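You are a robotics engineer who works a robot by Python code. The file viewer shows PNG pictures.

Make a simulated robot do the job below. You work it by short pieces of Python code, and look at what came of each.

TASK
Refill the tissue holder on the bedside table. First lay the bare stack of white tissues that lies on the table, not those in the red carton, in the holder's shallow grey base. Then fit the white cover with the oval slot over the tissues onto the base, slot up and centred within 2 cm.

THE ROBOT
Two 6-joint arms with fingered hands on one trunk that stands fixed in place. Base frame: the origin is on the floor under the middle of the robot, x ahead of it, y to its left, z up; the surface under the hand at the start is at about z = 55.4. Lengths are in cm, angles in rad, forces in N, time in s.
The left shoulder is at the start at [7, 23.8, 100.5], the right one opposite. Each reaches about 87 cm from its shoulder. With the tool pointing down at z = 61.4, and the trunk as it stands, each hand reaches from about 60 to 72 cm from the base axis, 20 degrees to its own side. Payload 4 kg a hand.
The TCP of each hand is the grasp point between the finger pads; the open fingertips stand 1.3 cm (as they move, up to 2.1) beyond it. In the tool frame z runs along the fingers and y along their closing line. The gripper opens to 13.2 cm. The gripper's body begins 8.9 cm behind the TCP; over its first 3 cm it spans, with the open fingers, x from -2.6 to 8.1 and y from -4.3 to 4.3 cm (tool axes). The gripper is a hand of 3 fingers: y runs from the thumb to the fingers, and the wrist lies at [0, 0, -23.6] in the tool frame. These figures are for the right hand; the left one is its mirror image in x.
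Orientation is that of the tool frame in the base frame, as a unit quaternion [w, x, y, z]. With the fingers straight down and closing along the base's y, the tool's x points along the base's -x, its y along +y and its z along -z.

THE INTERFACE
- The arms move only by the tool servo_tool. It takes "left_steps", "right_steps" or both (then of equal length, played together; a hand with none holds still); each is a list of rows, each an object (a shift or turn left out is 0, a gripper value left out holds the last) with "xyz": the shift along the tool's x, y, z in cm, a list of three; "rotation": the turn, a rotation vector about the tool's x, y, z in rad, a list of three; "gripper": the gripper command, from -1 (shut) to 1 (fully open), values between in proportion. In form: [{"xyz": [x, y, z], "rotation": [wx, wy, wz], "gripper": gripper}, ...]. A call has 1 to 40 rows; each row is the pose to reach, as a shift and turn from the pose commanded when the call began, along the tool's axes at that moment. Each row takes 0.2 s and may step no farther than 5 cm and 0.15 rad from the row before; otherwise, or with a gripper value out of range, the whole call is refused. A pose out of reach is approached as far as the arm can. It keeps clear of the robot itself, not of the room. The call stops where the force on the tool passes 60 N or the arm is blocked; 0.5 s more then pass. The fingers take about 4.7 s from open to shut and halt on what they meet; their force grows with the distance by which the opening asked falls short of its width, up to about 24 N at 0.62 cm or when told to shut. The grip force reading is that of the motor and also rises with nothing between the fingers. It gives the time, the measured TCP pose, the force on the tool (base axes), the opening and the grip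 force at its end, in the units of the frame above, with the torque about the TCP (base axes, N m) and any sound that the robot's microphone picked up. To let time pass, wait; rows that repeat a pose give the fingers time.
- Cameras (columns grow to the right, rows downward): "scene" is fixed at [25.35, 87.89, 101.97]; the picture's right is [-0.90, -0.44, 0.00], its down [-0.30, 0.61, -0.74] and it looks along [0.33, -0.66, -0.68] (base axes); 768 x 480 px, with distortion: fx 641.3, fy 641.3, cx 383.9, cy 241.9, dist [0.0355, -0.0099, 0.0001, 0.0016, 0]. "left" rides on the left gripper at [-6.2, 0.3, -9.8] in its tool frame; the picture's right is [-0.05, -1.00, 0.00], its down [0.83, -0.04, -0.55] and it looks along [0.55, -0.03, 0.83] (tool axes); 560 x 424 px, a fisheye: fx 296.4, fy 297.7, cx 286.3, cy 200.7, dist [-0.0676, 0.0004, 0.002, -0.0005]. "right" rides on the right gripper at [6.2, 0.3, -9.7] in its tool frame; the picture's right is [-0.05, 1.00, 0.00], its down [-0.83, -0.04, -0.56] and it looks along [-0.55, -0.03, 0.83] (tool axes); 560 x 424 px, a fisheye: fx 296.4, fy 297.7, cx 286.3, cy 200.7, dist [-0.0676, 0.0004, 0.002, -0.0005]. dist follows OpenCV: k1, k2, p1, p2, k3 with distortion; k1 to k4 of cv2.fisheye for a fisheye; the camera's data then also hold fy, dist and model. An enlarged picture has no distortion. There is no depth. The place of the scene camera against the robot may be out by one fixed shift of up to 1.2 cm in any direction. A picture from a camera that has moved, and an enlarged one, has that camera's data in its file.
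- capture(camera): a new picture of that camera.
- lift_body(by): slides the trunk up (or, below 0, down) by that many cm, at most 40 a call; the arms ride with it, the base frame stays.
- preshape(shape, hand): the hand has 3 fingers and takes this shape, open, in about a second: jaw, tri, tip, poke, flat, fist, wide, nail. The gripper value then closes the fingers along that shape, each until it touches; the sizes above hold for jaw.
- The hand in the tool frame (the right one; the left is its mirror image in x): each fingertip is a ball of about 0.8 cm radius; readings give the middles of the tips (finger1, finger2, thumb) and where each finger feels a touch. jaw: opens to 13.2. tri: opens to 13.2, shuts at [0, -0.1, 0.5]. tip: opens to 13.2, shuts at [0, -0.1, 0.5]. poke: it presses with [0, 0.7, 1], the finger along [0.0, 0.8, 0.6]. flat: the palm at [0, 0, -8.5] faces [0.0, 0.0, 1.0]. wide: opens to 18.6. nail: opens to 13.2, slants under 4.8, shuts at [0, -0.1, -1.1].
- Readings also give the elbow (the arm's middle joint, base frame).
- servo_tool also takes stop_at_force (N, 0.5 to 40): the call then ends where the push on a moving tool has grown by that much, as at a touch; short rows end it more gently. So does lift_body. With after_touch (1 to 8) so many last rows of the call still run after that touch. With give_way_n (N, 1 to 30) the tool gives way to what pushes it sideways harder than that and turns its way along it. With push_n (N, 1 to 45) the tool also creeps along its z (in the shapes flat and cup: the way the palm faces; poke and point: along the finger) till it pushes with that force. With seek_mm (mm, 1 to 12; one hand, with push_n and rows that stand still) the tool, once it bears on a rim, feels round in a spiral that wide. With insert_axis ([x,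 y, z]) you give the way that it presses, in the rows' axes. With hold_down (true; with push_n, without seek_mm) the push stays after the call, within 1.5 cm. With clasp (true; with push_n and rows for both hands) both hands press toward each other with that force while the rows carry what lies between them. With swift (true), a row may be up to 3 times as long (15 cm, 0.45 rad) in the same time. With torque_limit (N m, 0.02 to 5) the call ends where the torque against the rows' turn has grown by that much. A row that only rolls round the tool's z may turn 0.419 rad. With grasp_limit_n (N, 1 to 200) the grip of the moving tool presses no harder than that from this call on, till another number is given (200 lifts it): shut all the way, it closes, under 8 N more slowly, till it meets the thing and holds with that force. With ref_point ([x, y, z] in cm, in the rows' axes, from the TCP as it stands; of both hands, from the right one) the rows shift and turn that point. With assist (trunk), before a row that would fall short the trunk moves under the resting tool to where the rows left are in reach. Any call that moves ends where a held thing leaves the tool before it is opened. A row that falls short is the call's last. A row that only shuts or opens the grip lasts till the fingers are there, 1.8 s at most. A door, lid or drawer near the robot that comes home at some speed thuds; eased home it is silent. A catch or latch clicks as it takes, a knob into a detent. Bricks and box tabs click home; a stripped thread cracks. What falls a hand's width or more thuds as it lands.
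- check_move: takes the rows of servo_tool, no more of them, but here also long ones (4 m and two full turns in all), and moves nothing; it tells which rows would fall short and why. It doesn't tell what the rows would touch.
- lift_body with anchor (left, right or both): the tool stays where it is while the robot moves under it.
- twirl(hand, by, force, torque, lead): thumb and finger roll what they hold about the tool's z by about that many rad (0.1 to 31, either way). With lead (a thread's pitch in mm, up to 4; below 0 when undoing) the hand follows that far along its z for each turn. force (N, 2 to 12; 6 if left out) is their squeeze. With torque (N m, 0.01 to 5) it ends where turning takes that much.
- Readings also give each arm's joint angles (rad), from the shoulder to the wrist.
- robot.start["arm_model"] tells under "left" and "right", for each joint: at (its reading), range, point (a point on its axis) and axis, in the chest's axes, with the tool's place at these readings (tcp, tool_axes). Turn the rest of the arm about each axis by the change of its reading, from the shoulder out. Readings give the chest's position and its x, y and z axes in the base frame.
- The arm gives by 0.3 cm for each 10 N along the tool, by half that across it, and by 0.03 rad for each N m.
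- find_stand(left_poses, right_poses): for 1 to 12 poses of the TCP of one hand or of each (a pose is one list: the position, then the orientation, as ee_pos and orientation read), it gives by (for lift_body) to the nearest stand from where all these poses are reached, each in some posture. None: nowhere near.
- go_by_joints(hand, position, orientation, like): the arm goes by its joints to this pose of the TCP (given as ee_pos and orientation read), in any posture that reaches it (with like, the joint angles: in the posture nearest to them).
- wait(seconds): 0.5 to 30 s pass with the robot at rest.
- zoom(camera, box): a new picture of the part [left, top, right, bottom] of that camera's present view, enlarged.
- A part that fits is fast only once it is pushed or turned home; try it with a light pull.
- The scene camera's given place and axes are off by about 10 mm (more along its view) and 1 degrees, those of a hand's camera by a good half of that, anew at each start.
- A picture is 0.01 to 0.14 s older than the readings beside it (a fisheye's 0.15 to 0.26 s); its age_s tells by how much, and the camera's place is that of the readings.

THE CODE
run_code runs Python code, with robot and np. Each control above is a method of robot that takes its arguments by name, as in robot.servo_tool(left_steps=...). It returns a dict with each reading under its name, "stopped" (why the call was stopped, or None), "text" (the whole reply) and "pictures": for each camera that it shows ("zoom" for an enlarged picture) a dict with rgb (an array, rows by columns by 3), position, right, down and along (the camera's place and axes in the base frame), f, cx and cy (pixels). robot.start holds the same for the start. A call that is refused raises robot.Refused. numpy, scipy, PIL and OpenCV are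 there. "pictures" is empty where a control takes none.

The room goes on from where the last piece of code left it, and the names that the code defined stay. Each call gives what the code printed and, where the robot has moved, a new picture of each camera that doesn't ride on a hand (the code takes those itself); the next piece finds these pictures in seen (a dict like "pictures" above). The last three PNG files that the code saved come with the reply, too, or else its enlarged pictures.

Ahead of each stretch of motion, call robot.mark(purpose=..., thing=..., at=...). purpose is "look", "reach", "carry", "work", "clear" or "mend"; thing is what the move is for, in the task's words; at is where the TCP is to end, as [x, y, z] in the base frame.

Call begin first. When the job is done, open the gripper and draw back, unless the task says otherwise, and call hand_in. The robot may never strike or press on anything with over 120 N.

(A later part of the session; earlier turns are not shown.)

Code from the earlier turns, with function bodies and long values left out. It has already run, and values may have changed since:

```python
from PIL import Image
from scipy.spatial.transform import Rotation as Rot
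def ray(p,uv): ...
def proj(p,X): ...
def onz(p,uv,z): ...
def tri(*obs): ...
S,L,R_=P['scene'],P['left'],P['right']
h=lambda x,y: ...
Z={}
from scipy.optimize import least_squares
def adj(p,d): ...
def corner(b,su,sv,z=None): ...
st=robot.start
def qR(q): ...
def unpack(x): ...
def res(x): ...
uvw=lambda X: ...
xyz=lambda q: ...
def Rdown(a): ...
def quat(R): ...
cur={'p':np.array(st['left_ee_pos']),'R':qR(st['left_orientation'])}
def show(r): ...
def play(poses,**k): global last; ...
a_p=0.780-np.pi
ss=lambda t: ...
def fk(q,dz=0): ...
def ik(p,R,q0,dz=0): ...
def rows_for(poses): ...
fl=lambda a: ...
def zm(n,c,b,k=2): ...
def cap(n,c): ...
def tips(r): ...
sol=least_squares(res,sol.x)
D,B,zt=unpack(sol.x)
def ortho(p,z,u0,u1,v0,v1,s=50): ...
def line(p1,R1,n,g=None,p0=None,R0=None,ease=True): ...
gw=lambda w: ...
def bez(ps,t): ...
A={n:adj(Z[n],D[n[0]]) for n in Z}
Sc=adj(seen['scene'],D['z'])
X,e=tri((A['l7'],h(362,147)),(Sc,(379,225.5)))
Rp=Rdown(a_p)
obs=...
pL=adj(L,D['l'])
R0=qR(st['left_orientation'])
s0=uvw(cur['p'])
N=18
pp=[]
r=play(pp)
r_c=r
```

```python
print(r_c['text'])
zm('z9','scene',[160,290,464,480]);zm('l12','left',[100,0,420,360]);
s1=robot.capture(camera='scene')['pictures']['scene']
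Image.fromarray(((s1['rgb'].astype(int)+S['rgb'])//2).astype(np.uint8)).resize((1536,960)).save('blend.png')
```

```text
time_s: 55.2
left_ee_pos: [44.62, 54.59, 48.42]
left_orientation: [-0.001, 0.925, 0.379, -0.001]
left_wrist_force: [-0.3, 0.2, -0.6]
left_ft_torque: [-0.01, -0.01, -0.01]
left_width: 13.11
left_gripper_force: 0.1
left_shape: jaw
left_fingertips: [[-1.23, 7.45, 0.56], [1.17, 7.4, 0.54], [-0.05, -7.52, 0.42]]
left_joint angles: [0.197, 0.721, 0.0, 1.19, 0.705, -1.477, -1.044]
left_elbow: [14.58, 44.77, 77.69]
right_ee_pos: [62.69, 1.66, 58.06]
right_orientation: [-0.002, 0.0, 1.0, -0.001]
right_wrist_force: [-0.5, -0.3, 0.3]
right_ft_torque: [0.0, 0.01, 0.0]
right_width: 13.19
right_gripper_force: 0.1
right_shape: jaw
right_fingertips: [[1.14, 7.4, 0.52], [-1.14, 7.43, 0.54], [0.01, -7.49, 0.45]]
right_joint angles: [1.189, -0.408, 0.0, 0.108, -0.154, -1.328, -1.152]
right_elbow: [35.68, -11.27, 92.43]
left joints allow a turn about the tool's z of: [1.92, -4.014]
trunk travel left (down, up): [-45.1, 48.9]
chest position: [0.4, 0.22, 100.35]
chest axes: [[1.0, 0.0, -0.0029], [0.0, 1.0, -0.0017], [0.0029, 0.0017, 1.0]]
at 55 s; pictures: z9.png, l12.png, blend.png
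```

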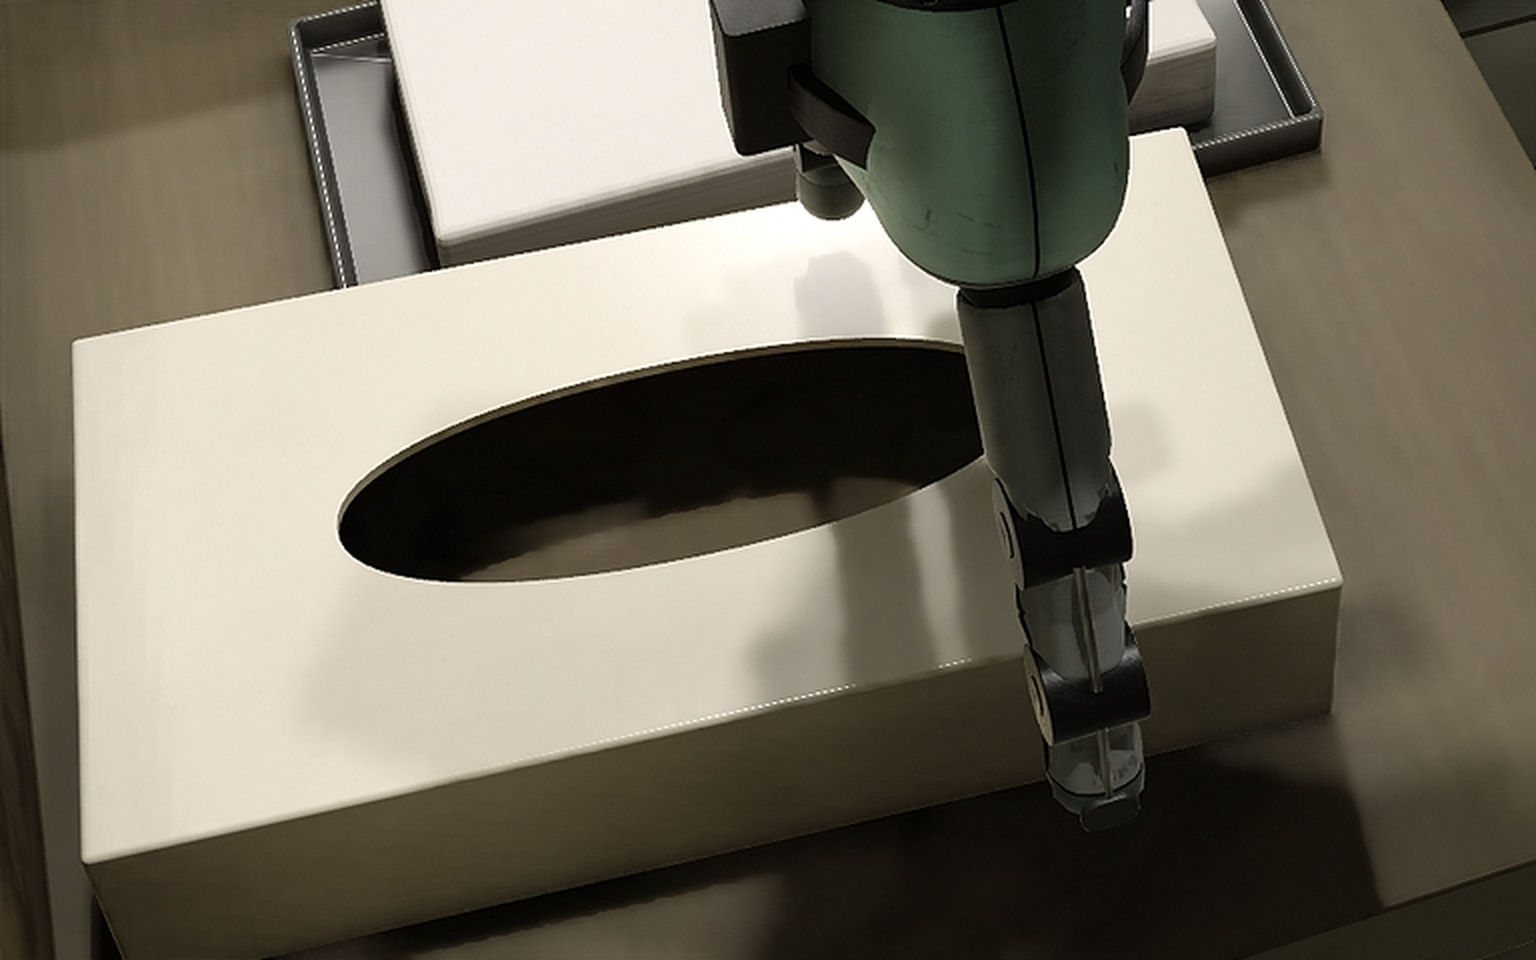

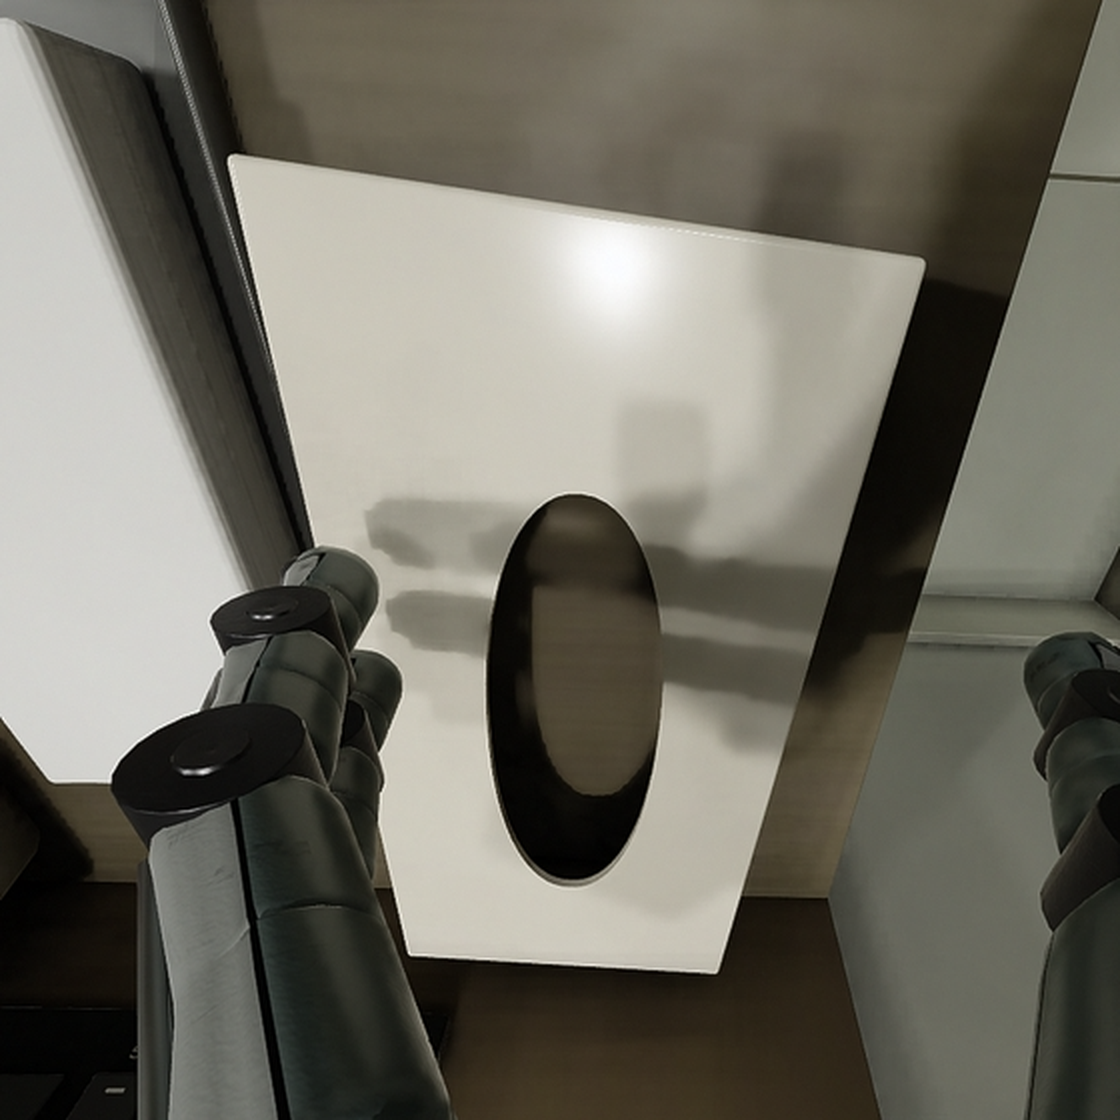

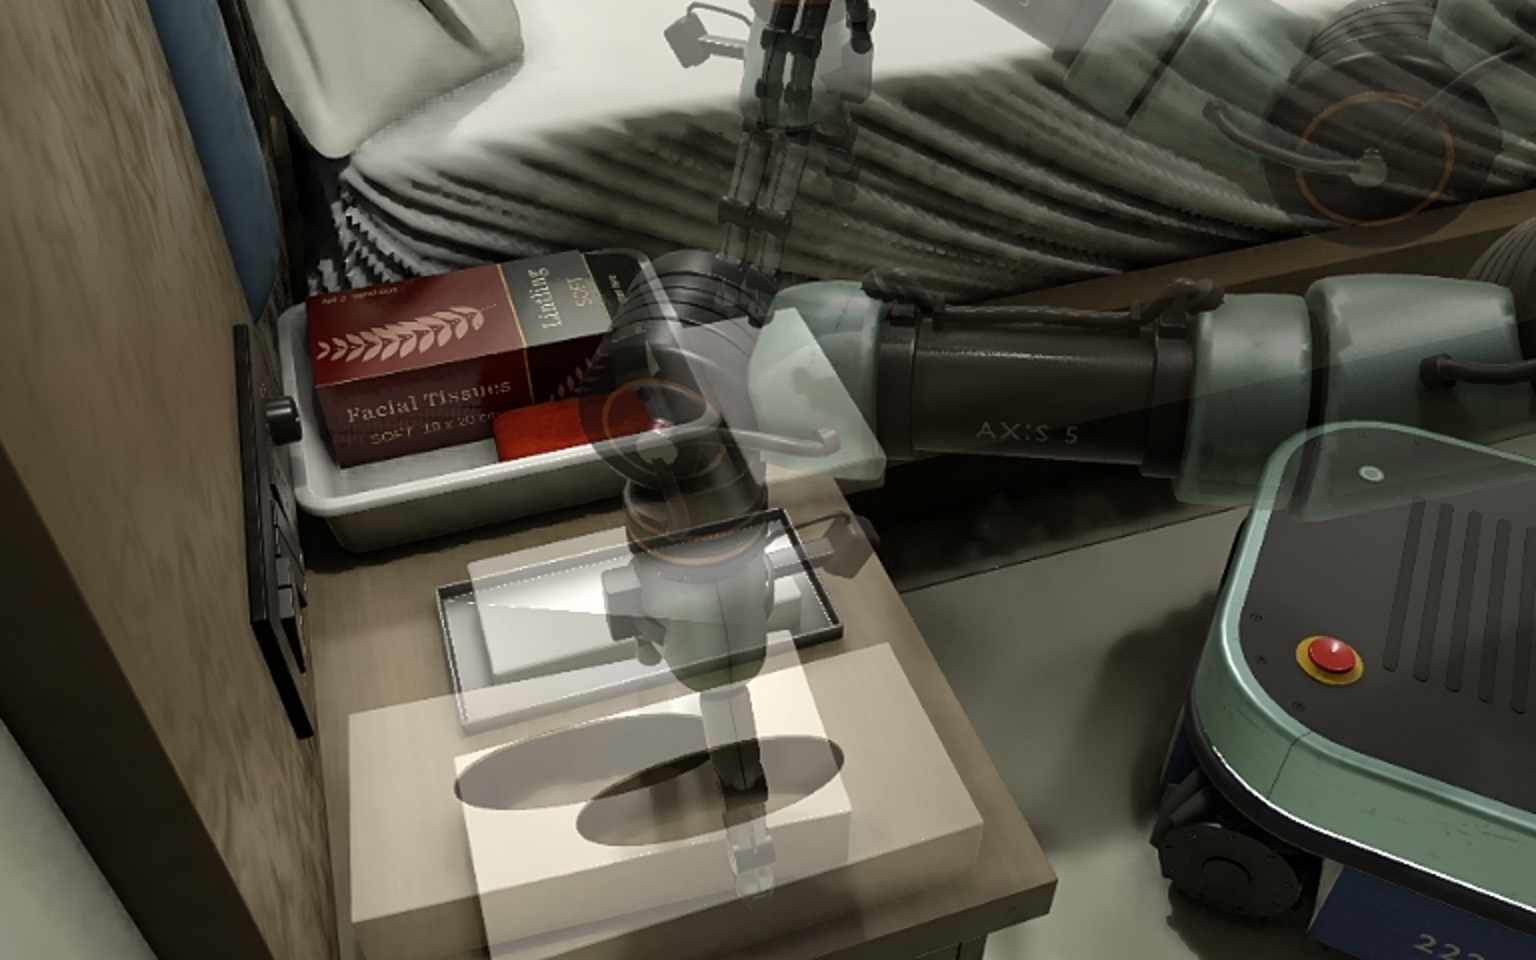

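```python
obs+=[('z9','d',-1,-1,1,h(1184,126)),('z9','d',-1,1,1,h(1344,583)),('z9','d',1,1,1,h(81,864)),('z9','d',1,-1,1,h(72,341)),('z9','d',-1,1,0,h(1332,710)),
('l12','d',-1,-1,1,h(226,153)),('l12','d',-1,1,1,h(928,259)),('l12','d',1,1,1,h(718,974)),('l12','d',1,-1,1,h(409,955)),
('l11','b',-1,-1,1,h(37,200)),('l11','b',-1,1,1,h(328,217))]
def unpack(x): return {'z':x[:6],'l':x[6:12],'r':x[12:18]},{'s':x[18:24],'b':x[24:30],'c':x[30:36],'d':np.r_[x[37:40],x[33:36]]},x[36]
sol=least_squares(res,np.r_[sol.x[:37],xyz([76,4.5,0])[:2],0.83],loss='soft_l1');D,B,zt=unpack(sol.x);print(D,B,zt,sol.fun.round(1))
for o in 'bcd': print(o,uvw(np.r_[B[o][:2],0]),[uvw(corner(B[o],a,b)).round(2) for a,b in[(-1,-1),(-1,1),(1,1),(1,-1)]])
cc=np.r_[B['d'][:2],0];Rc=Rdown(B['d'][2]-np.pi)
print(robot.check_move(left_steps=rows_for([(cc+[0,0,47],Rc,None),(cc+[0,0,43.5],Rc,None),(cc+[0,0,49],Rc,None)]))['text'])
print(ik(cc+[0,0,44],Rc,np.array(r_c['left_joint angles'])))
```

```text
{'z': array([ 0.746,  0.125, -0.444, -0.001, -0.002, -0.001]), 'l': array([-0.809, -0.214, -0.493,  0.003,  0.008, -0.003]), 'r': array([-0.463, -0.184, -0.549,  0.005, -0.001, -0.009])} {'s': array([57.236, 20.596,  0.786,  9.376, 19.049, 42.814]), 'b': array([56.514, 42.591,  0.79 , 23.89 , 11.447, 41.041]), 'c': array([44.396, 54.638,  0.787, 25.11 , 12.677, 44.851]), 'd': array([50.906, 55.909,  0.713, 25.11 , 12.677, 44.851])} 39.83714932910351 [ 0.9 -0.5 -0.5  0.1  1.  -0.1 -1.2  1.4  0.2  0.1  0.1  0.1  0.4  0.4
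 -0.6 -1.2 -0.1  0.8 -0.2 -1.1  0.1  1.   0.1 -0.6 -0.6  0.3 -1.1  1.4
  0.1 -0.3 -0.5  1.  -0.6 -0.5  1.7 -1.   1.3 -0.1  1.5  1.5 -0.6  0.6
 -0.3 -0.7  0.6 -0.1 -0.5  2.2 -0.5 -0.3 -0.2  1.6 -1.4  0.2 -1.2 -0.6
  0.3 -0.8 -0.6 -0.4  0.1  1.3  0.8  0.3 -0.6  0.5  0.1 -0.6  0.5 -0.5
 -0.4 -0.5 -0.2 -0.4  0.3  0.9  0.1 -0.2 -0.1 -0.1 -1.4  1.   0.4 -0.9
  0.3  3.2 -0.1  1.5 -0.  -1.8  1.6  0.4  0.6 -0.3  1.  -0.3  0.9  0.2
  0.5  0.3  1.5  1.3  0.4  0.9 -1.7  0.5 -0.4 -0.1 -0.7 -0.1  2.9 -2.5
 -0.9 -1.  -0.8 -0.2 -0.3 -0.6  0.2 -0.7  1.2 -1.7  1.  -1.   0.2 -0.3
  0.4  0.2  0.2  0.2 -0.2 -1.4 -0.9 -1.2 -0.2 -0.4 -0.4  0.6  1.1  0.2
 -0.4 -0.1 -0.1 -0.1 -2.3 -0.6 -1.   0.4  1.1 -0.4 -1.3 -0.5 -1.1  0.6
 -0.2 -1.3]
b [70.13  -9.467  0.   ] [array([ 58.24, -15.31,  41.04]), array([58.13, -3.86, 41.04]), array([82.02, -3.63, 41.04]), array([ 82.13, -15.07,  41.04])]
c [69.988  7.62   0.   ] [array([57.48,  1.19, 44.85]), array([57.39, 13.87, 44.85]), array([82.5 , 14.05, 44.85]), array([82.59,  1.37, 44.85])]
d [75.509  3.945  0.   ] [array([62.56, -1.54, 44.85]), array([63.41, 11.11, 44.85]), array([88.46,  9.43, 44.85]), array([87.61, -3.22, 44.85])]
every row is in reach
left fingertips at the last pose, as now bent (base frame): [[54.8, 49.6, 48.6], [56.6, 51.1, 48.6], [46.0, 61.6, 48.7]]
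(array([ 0.711,  0.54 ,  0.   ,  0.379,  0.431, -1.2  , -1.396]), np.float64(1.376250224893738e-10))
at 55 s; pictures: scene
```

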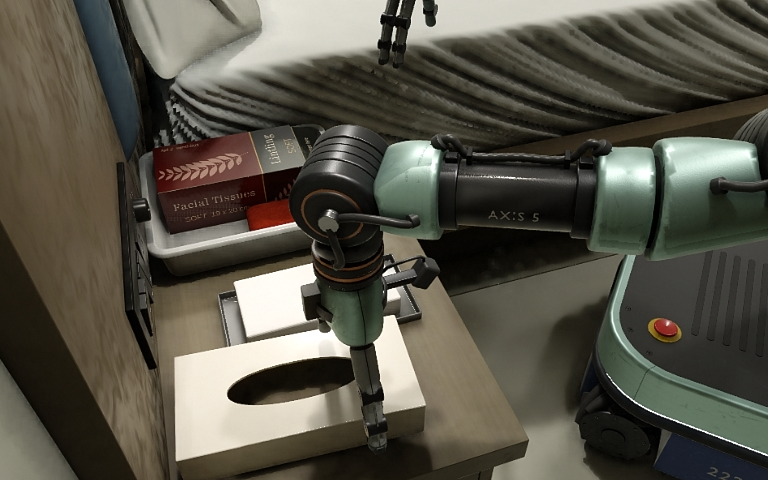

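```python
robot.mark(purpose='reach',thing='white cover',at=fl(cc+[0,0,43.8]))
r=robot.preshape(shape='wide',hand='left');show(r)
gW=lambda w:w/9.3-1
r=play(line(cc+[0,0,47.3],Rc,10,g=gW(14.3)),grasp_limit_n=12);r_c2=r
cap('l13','left');zm('l14','left',[60,0,500,330]);zm('z10','scene',[160,290,464,480]);print(uvw(tips(r)))
```

```text
stop None t 56.1 uvw [70.113  7.414 48.43 ] y [-0.002 -1.    -0.003] z [-0.001  0.003 -1.   ] F [ 0.286 -0.564  0.8  ] T [-0.014 -0.014  0.03 ] w 18.53 gf 0.1 tips [[-1.16, 10.24, -1.21], [1.22, 10.14, -1.15], [0.09, -10.06, -1.46]]
stop None t 58.5 uvw [75.428  3.985 47.37 ] y [-0.061 -0.998 -0.004] z [-0.     0.004 -1.   ] F [-0.213  0.211  0.2  ] T [ 0.021 -0.021 -0.01 ] w 14.05 gf 0.0 tips [[-1.2, 7.95, 0.17], [1.17, 8.0, 0.22], [0.08, -8.06, 0.13]]
[[73.749 -3.877 47.165]
 [76.111 -4.07  47.114]
 [75.996 12.026 47.276]]
at 59 s; pictures: scene, l13.png, l14.png, z10.png
```

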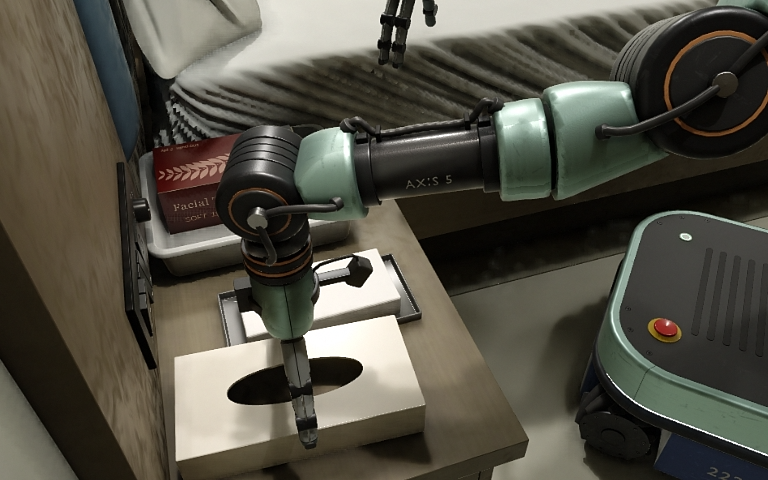

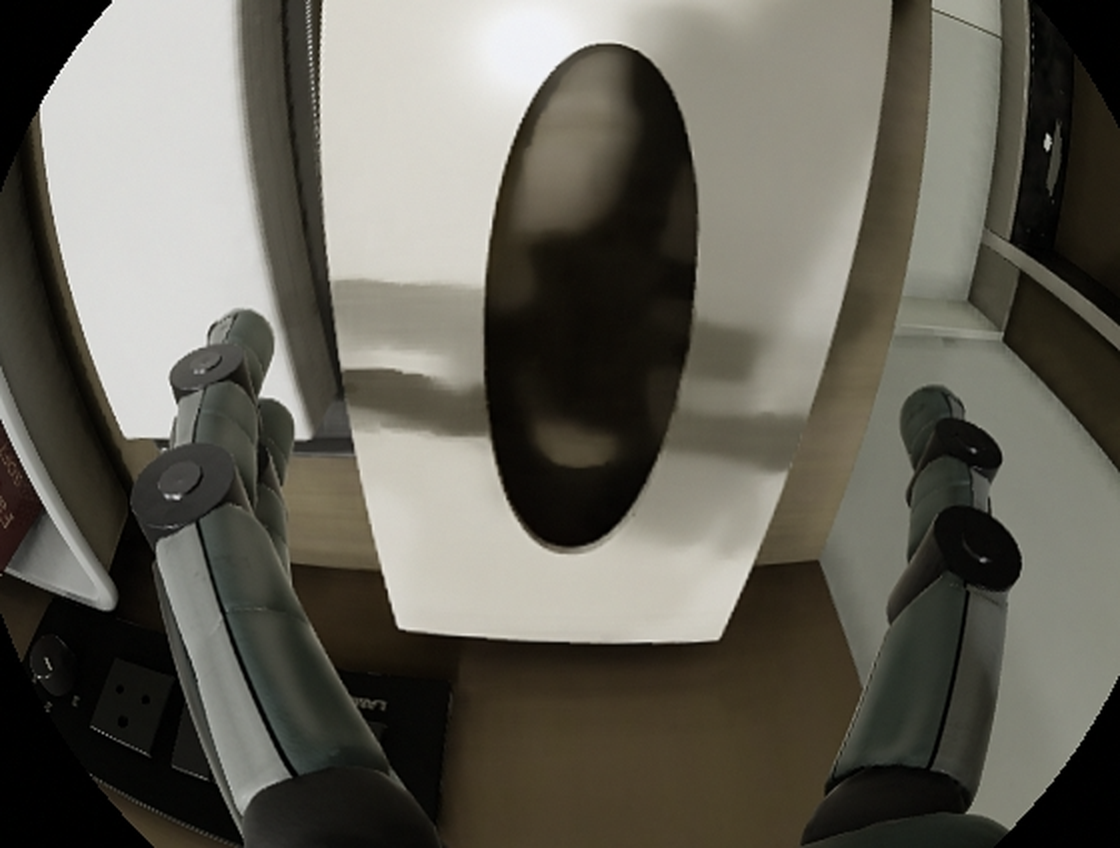

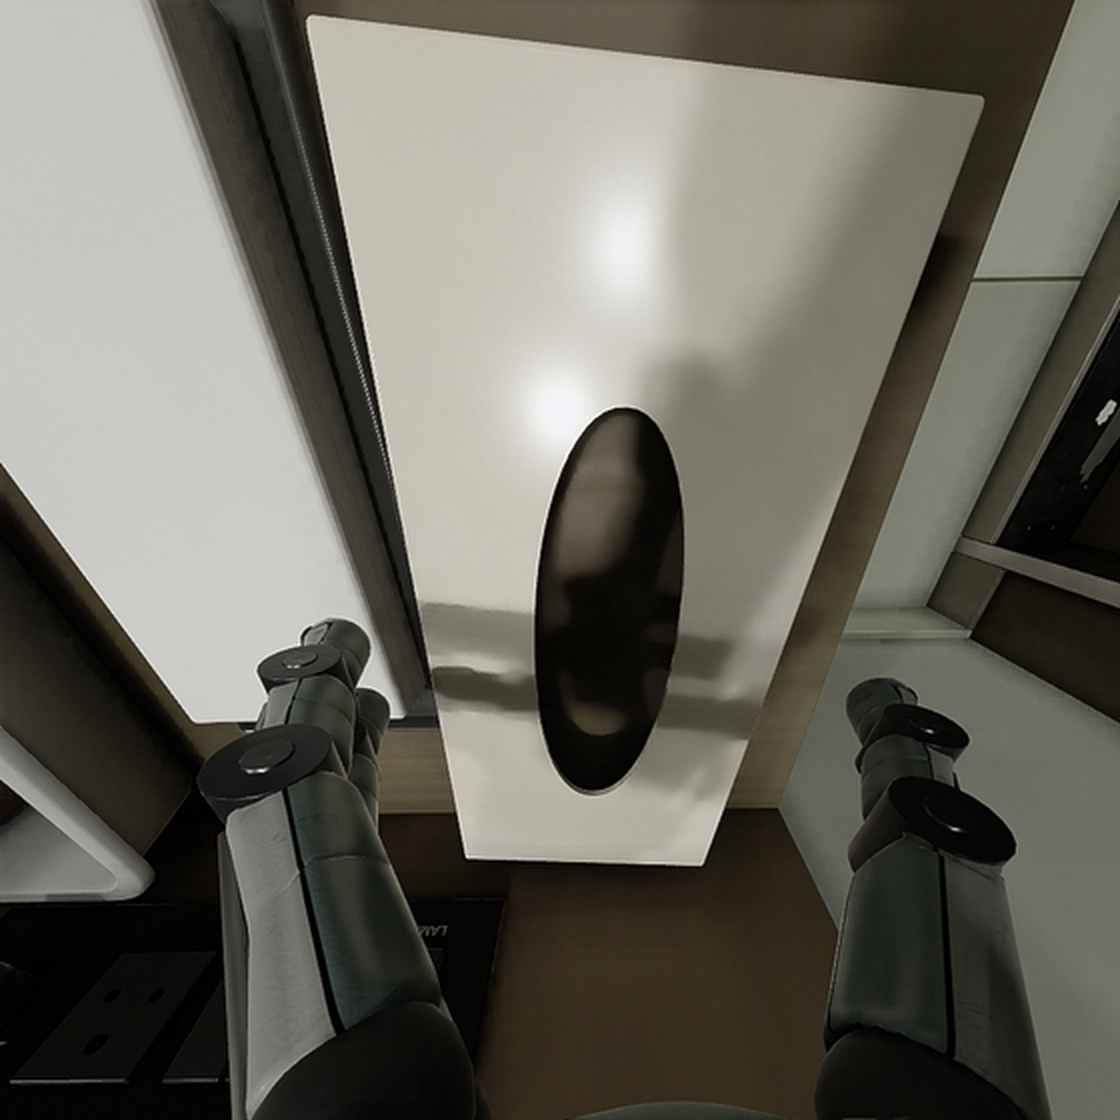

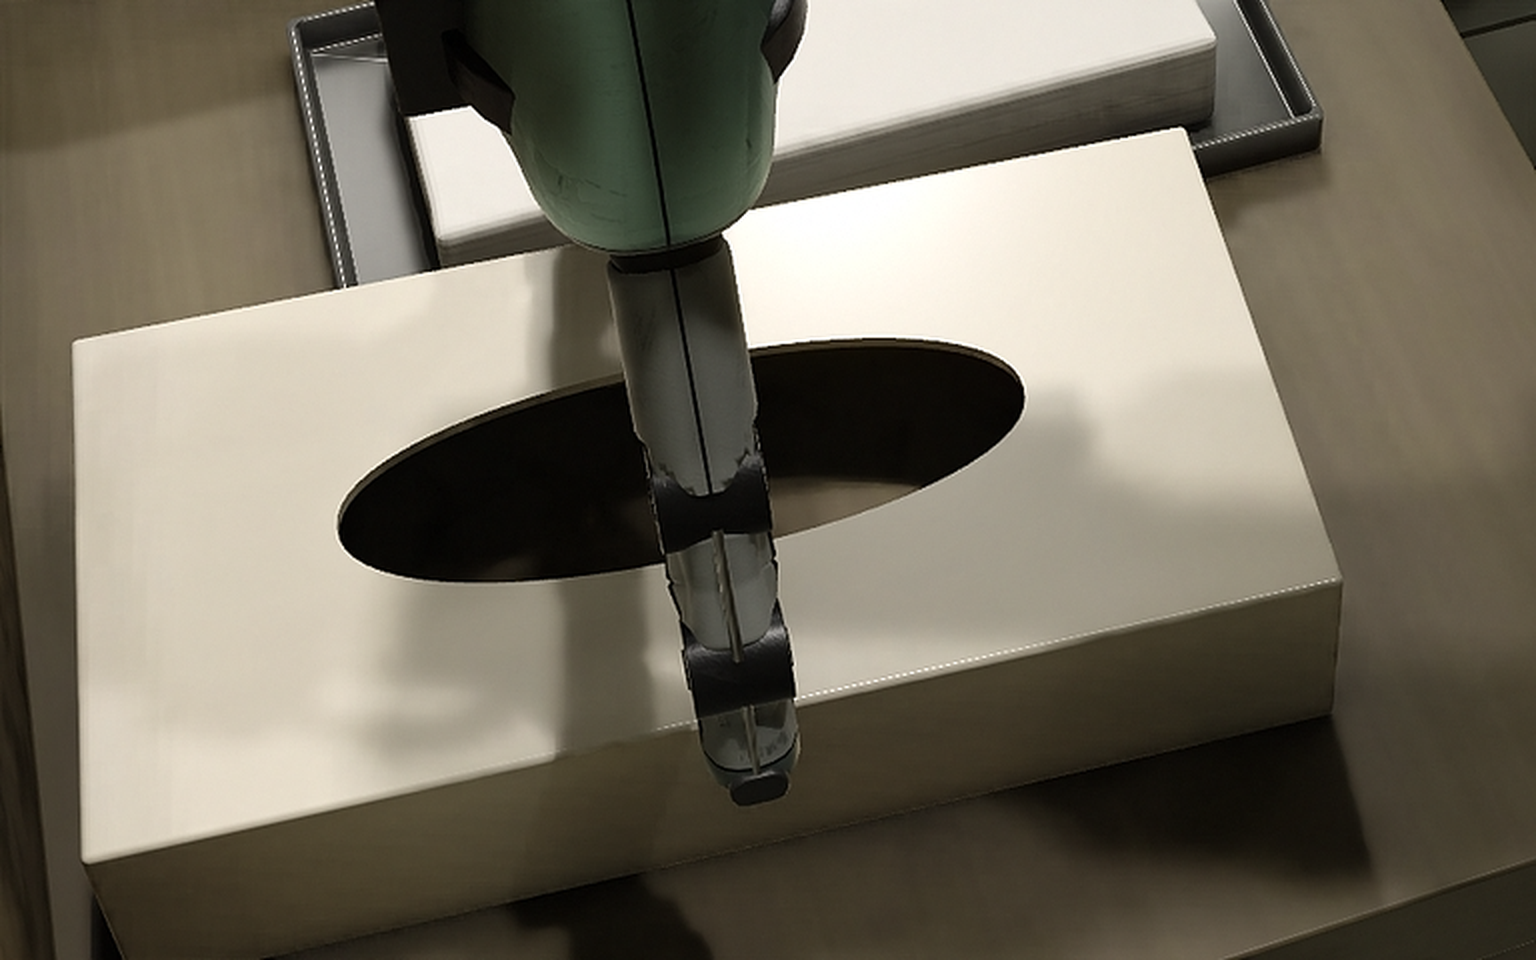

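```python
obs+=[('l14','d',-1,-1,1,h(305,14)),('l14','d',-1,1,1,h(987,95)),('l14','d',1,1,1,h(704,866)),('l14','d',1,-1,1,h(465,859))]
sol=least_squares(res,sol.x,loss='soft_l1');D,B,zt=unpack(sol.x);print(D,B,zt,sol.fun[2*len(obs)-30:2*len(obs)].round(1))
cc=np.r_[B['d'][:2],0];print(uvw(cc))
assert np.linalg.norm(uvw(cc)[:2]-[75.5,3.95])<0.25
r=play(line(cc+[0,0,43.55],Rc,9,ease=False),stop_at_force=3.5)
if not r['stopped']:
    r=play([(cur['p'],Rc,-1)]*2,grasp_limit_n=12)
r_c3=r
cap('l15','left');zm('l16','left',[60,0,500,330]);zm('z11','scene',[160,290,464,480]);print(uvw(tips(r)))
```

```text
{'z': array([ 0.413,  0.141, -0.43 , -0.001,  0.002,  0.001]), 'l': array([-0.816, -0.203, -0.49 ,  0.003,  0.007, -0.001]), 'r': array([-0.494, -0.203, -0.554,  0.005, -0.002, -0.007])} {'s': array([57.228, 20.578,  0.783,  9.385, 19.057, 42.807]), 'b': array([56.545, 42.582,  0.787, 23.898, 11.446, 41.063]), 'c': array([44.492, 54.66 ,  0.783, 25.107, 12.682, 44.78 ]), 'd': array([51.084, 55.888,  0.709, 25.107, 12.682, 44.78 ])} 39.86168985532232 [-0.1 -0.3  0.2 -0.3  0.6 -0.2  0.1  0.1  0.7  0.4 -0.2  5.  -5.9  4.3
 -2.2 -0.1 -1.9  0.   2.7 -1.9 -1.  -0.3  1.6 -0.3  0.6 -1.1  0.5 -0.2
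  1.2 -0.4]
[75.621  3.805  0.   ]
stop None t 60.9 uvw [75.662  3.895 43.73 ] y [-0.061 -0.998 -0.006] z [ 0.002  0.005 -1.   ] F [ 0.139  0.425 -0.1  ] T [-0.014 -0.028  0.02 ] w 14.05 gf 0.1 tips [[-1.2, 7.95, 0.17], [1.17, 8.0, 0.22], [0.08, -8.06, 0.13]]
stop None t 62.7 uvw [75.654  3.93  43.72 ] y [-0.061 -0.998 -0.006] z [ 0.002  0.005 -1.   ] F [0.418 1.134 0.2  ] T [ 0.035 -0.007 -0.02 ] w 12.49 gf 11.8 tips [[-1.17, 6.9, 0.51], [1.2, 6.98, 0.47], [0.0, -7.19, 0.5]]
left_touch: [[-1.14, 6.34, -0.19], [1.18, 6.26, -0.1], [0.06, -6.42, -0.99]]
[[74.07  -2.884 43.169]
 [76.431 -3.107 43.213]
 [76.091 11.109 43.26 ]]
at 63 s; pictures: scene, l15.png, l16.png, z11.png
```

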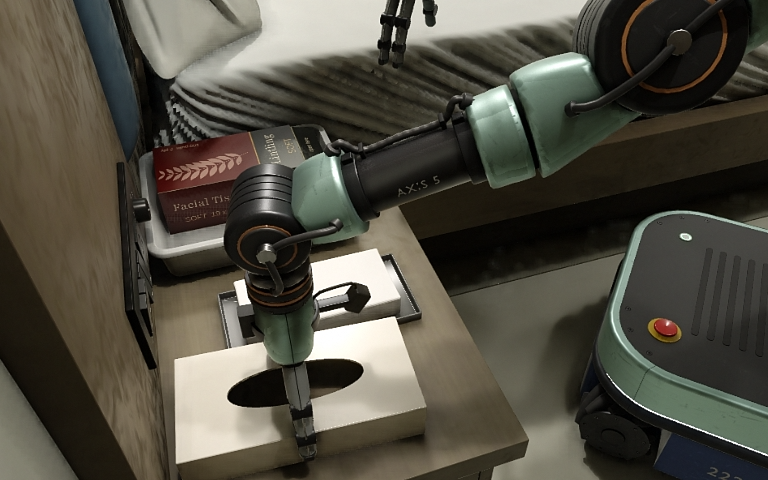

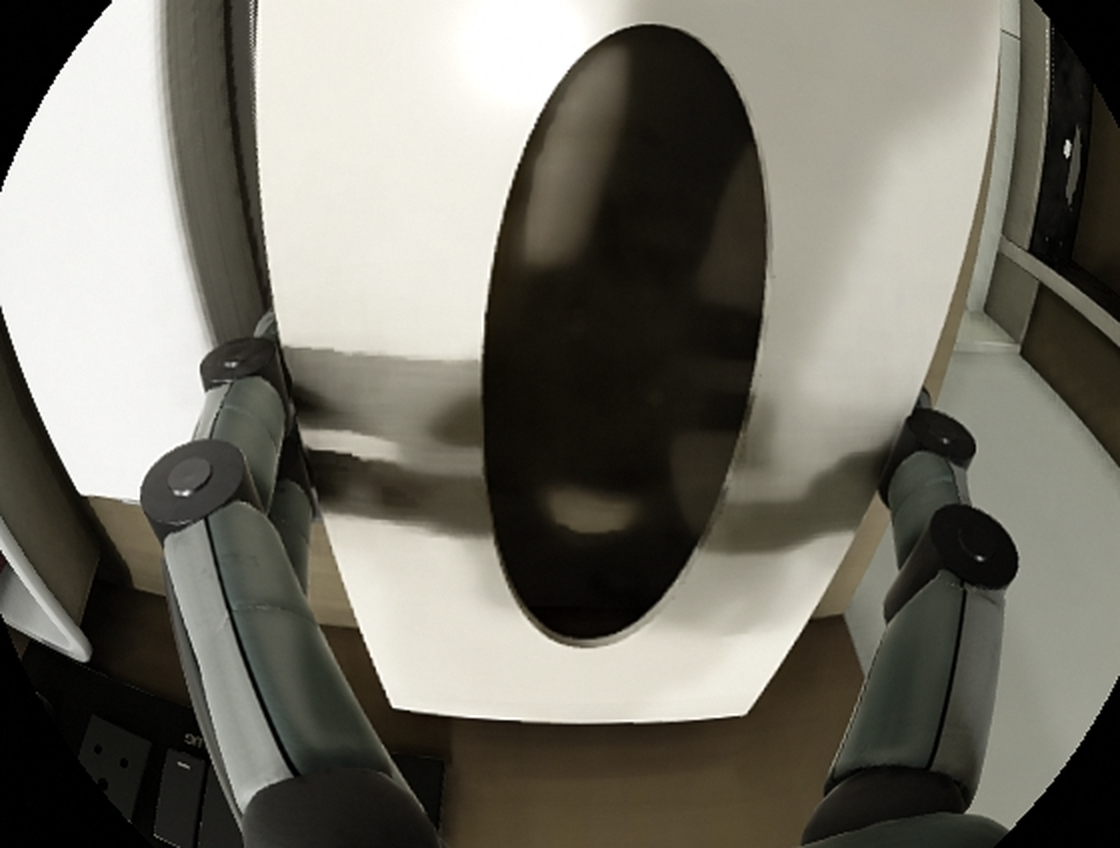

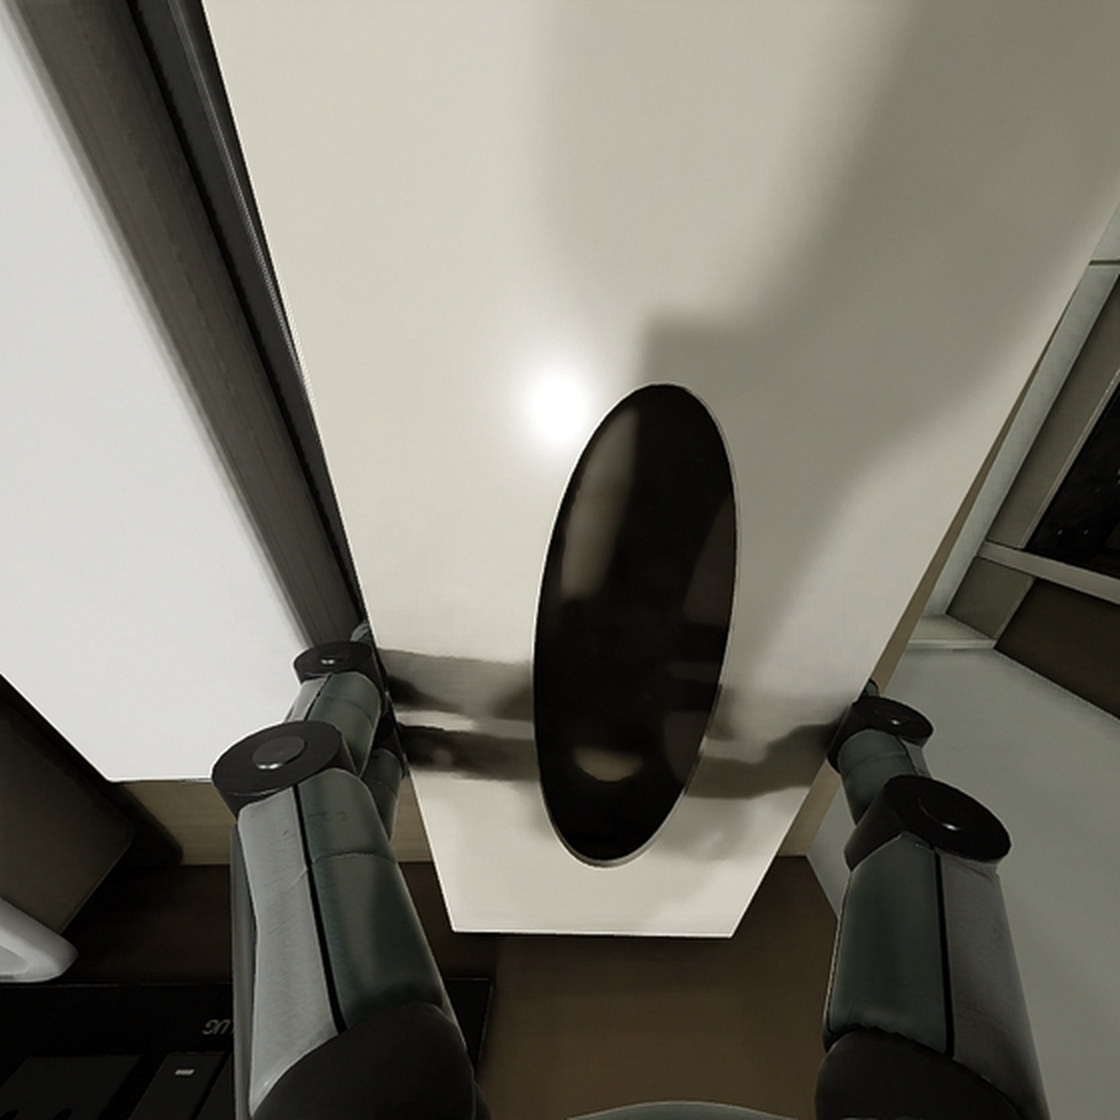

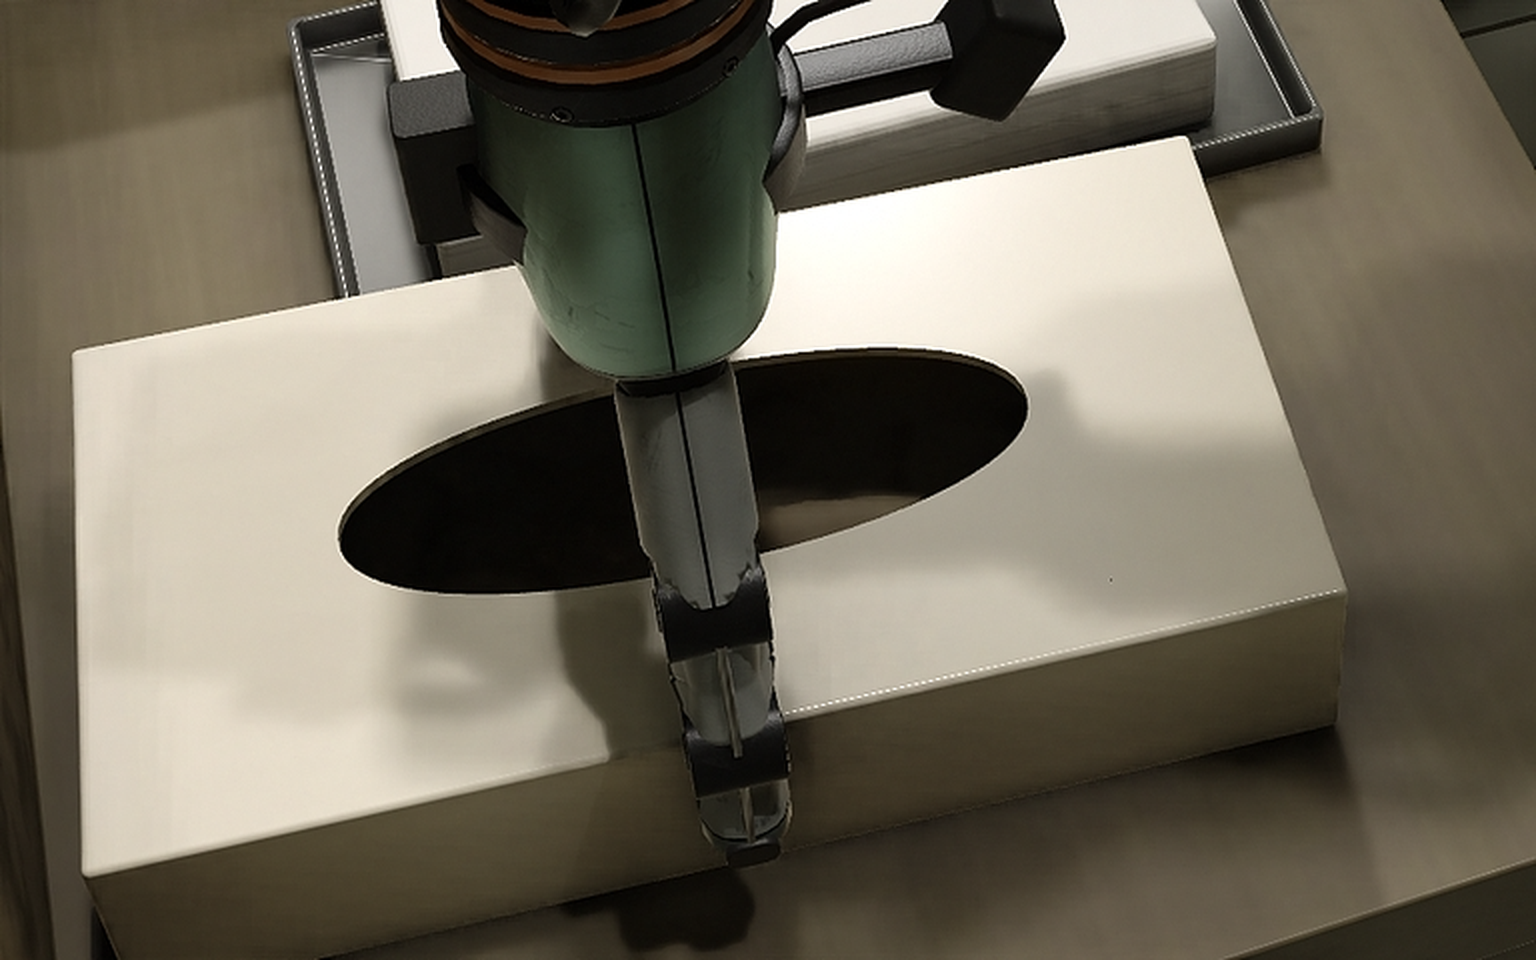

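```python
bc=uvw(np.r_[B['b'][:2],0]);print(bc)
Rb=Rdown(B['b'][2]-np.pi+0.002)
robot.mark(purpose='carry',thing='white cover',at=fl(xyz([bc[0],bc[1]-0.1,43.7])))
s0=uvw(cur['p']);N=22;pp=[];rv=(Rc.inv()*Rb).as_rotvec();e=[bc[0],bc[1]-0.05]
for i in range(1,N+1):
    t=ss(i/N);p=bez([s0,[75.5,3.9,47.5],[71,4.2,50],[70.1,-2,50],e+[50],e+[48.0]],t)
    pp.append((xyz(p),Rc*Rot.from_rotvec(rv*t),None))
print(np.array([uvw(p[0]) for p in pp]).round(1).tolist())
r=play(pp);r_c4=r
zm('z12','scene',[190,190,470,380]);zm('l17','left',[0,0,560,330]);zm('r3','right',[470,0,560,130]);
```

```text
[70.145 -9.495  0.   ]
[[75.6, 3.8, 43.7], [75.6, 3.8, 44.0], [75.5, 3.8, 44.5], [75.3, 3.8, 45.2], [75.0, 3.8, 45.9], [74.5, 3.6, 46.6], [73.9, 3.3, 47.4], [73.2, 2.8, 48.0], [72.6, 2.0, 48.6], [72.0, 0.9, 49.0], [71.4, -0.4, 49.3], [71.0, -1.9, 49.5], [70.6, -3.4, 49.6], [70.4, -5.0, 49.6], [70.3, -6.4, 49.5], [70.2, -7.5, 49.3], [70.2, -8.4, 49.0], [70.1, -9.0, 48.7], [70.1, -9.4, 48.5], [70.1, -9.5, 48.2], [70.1, -9.5, 48.1], [70.1, -9.5, 48.0]]
stop None t 67.4 uvw [70.253 -9.407 48.14 ] y [ 0.004 -1.    -0.004] z [ 0.002  0.004 -1.   ] F [ 0.213 -0.211 -2.6  ] T [ 0.014  0.014 -0.02 ] w 12.48 gf 12.1 tips [[-1.17, 6.9, 0.51], [1.2, 6.98, 0.47], [0.0, -7.19, 0.5]]
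left_touch: [[-1.13, 6.3, 0.01], [1.18, 6.34, -0.13], [0.01, -6.43, -0.95]]
at 67 s; pictures: scene, z12.png, l17.png, r3.png
```

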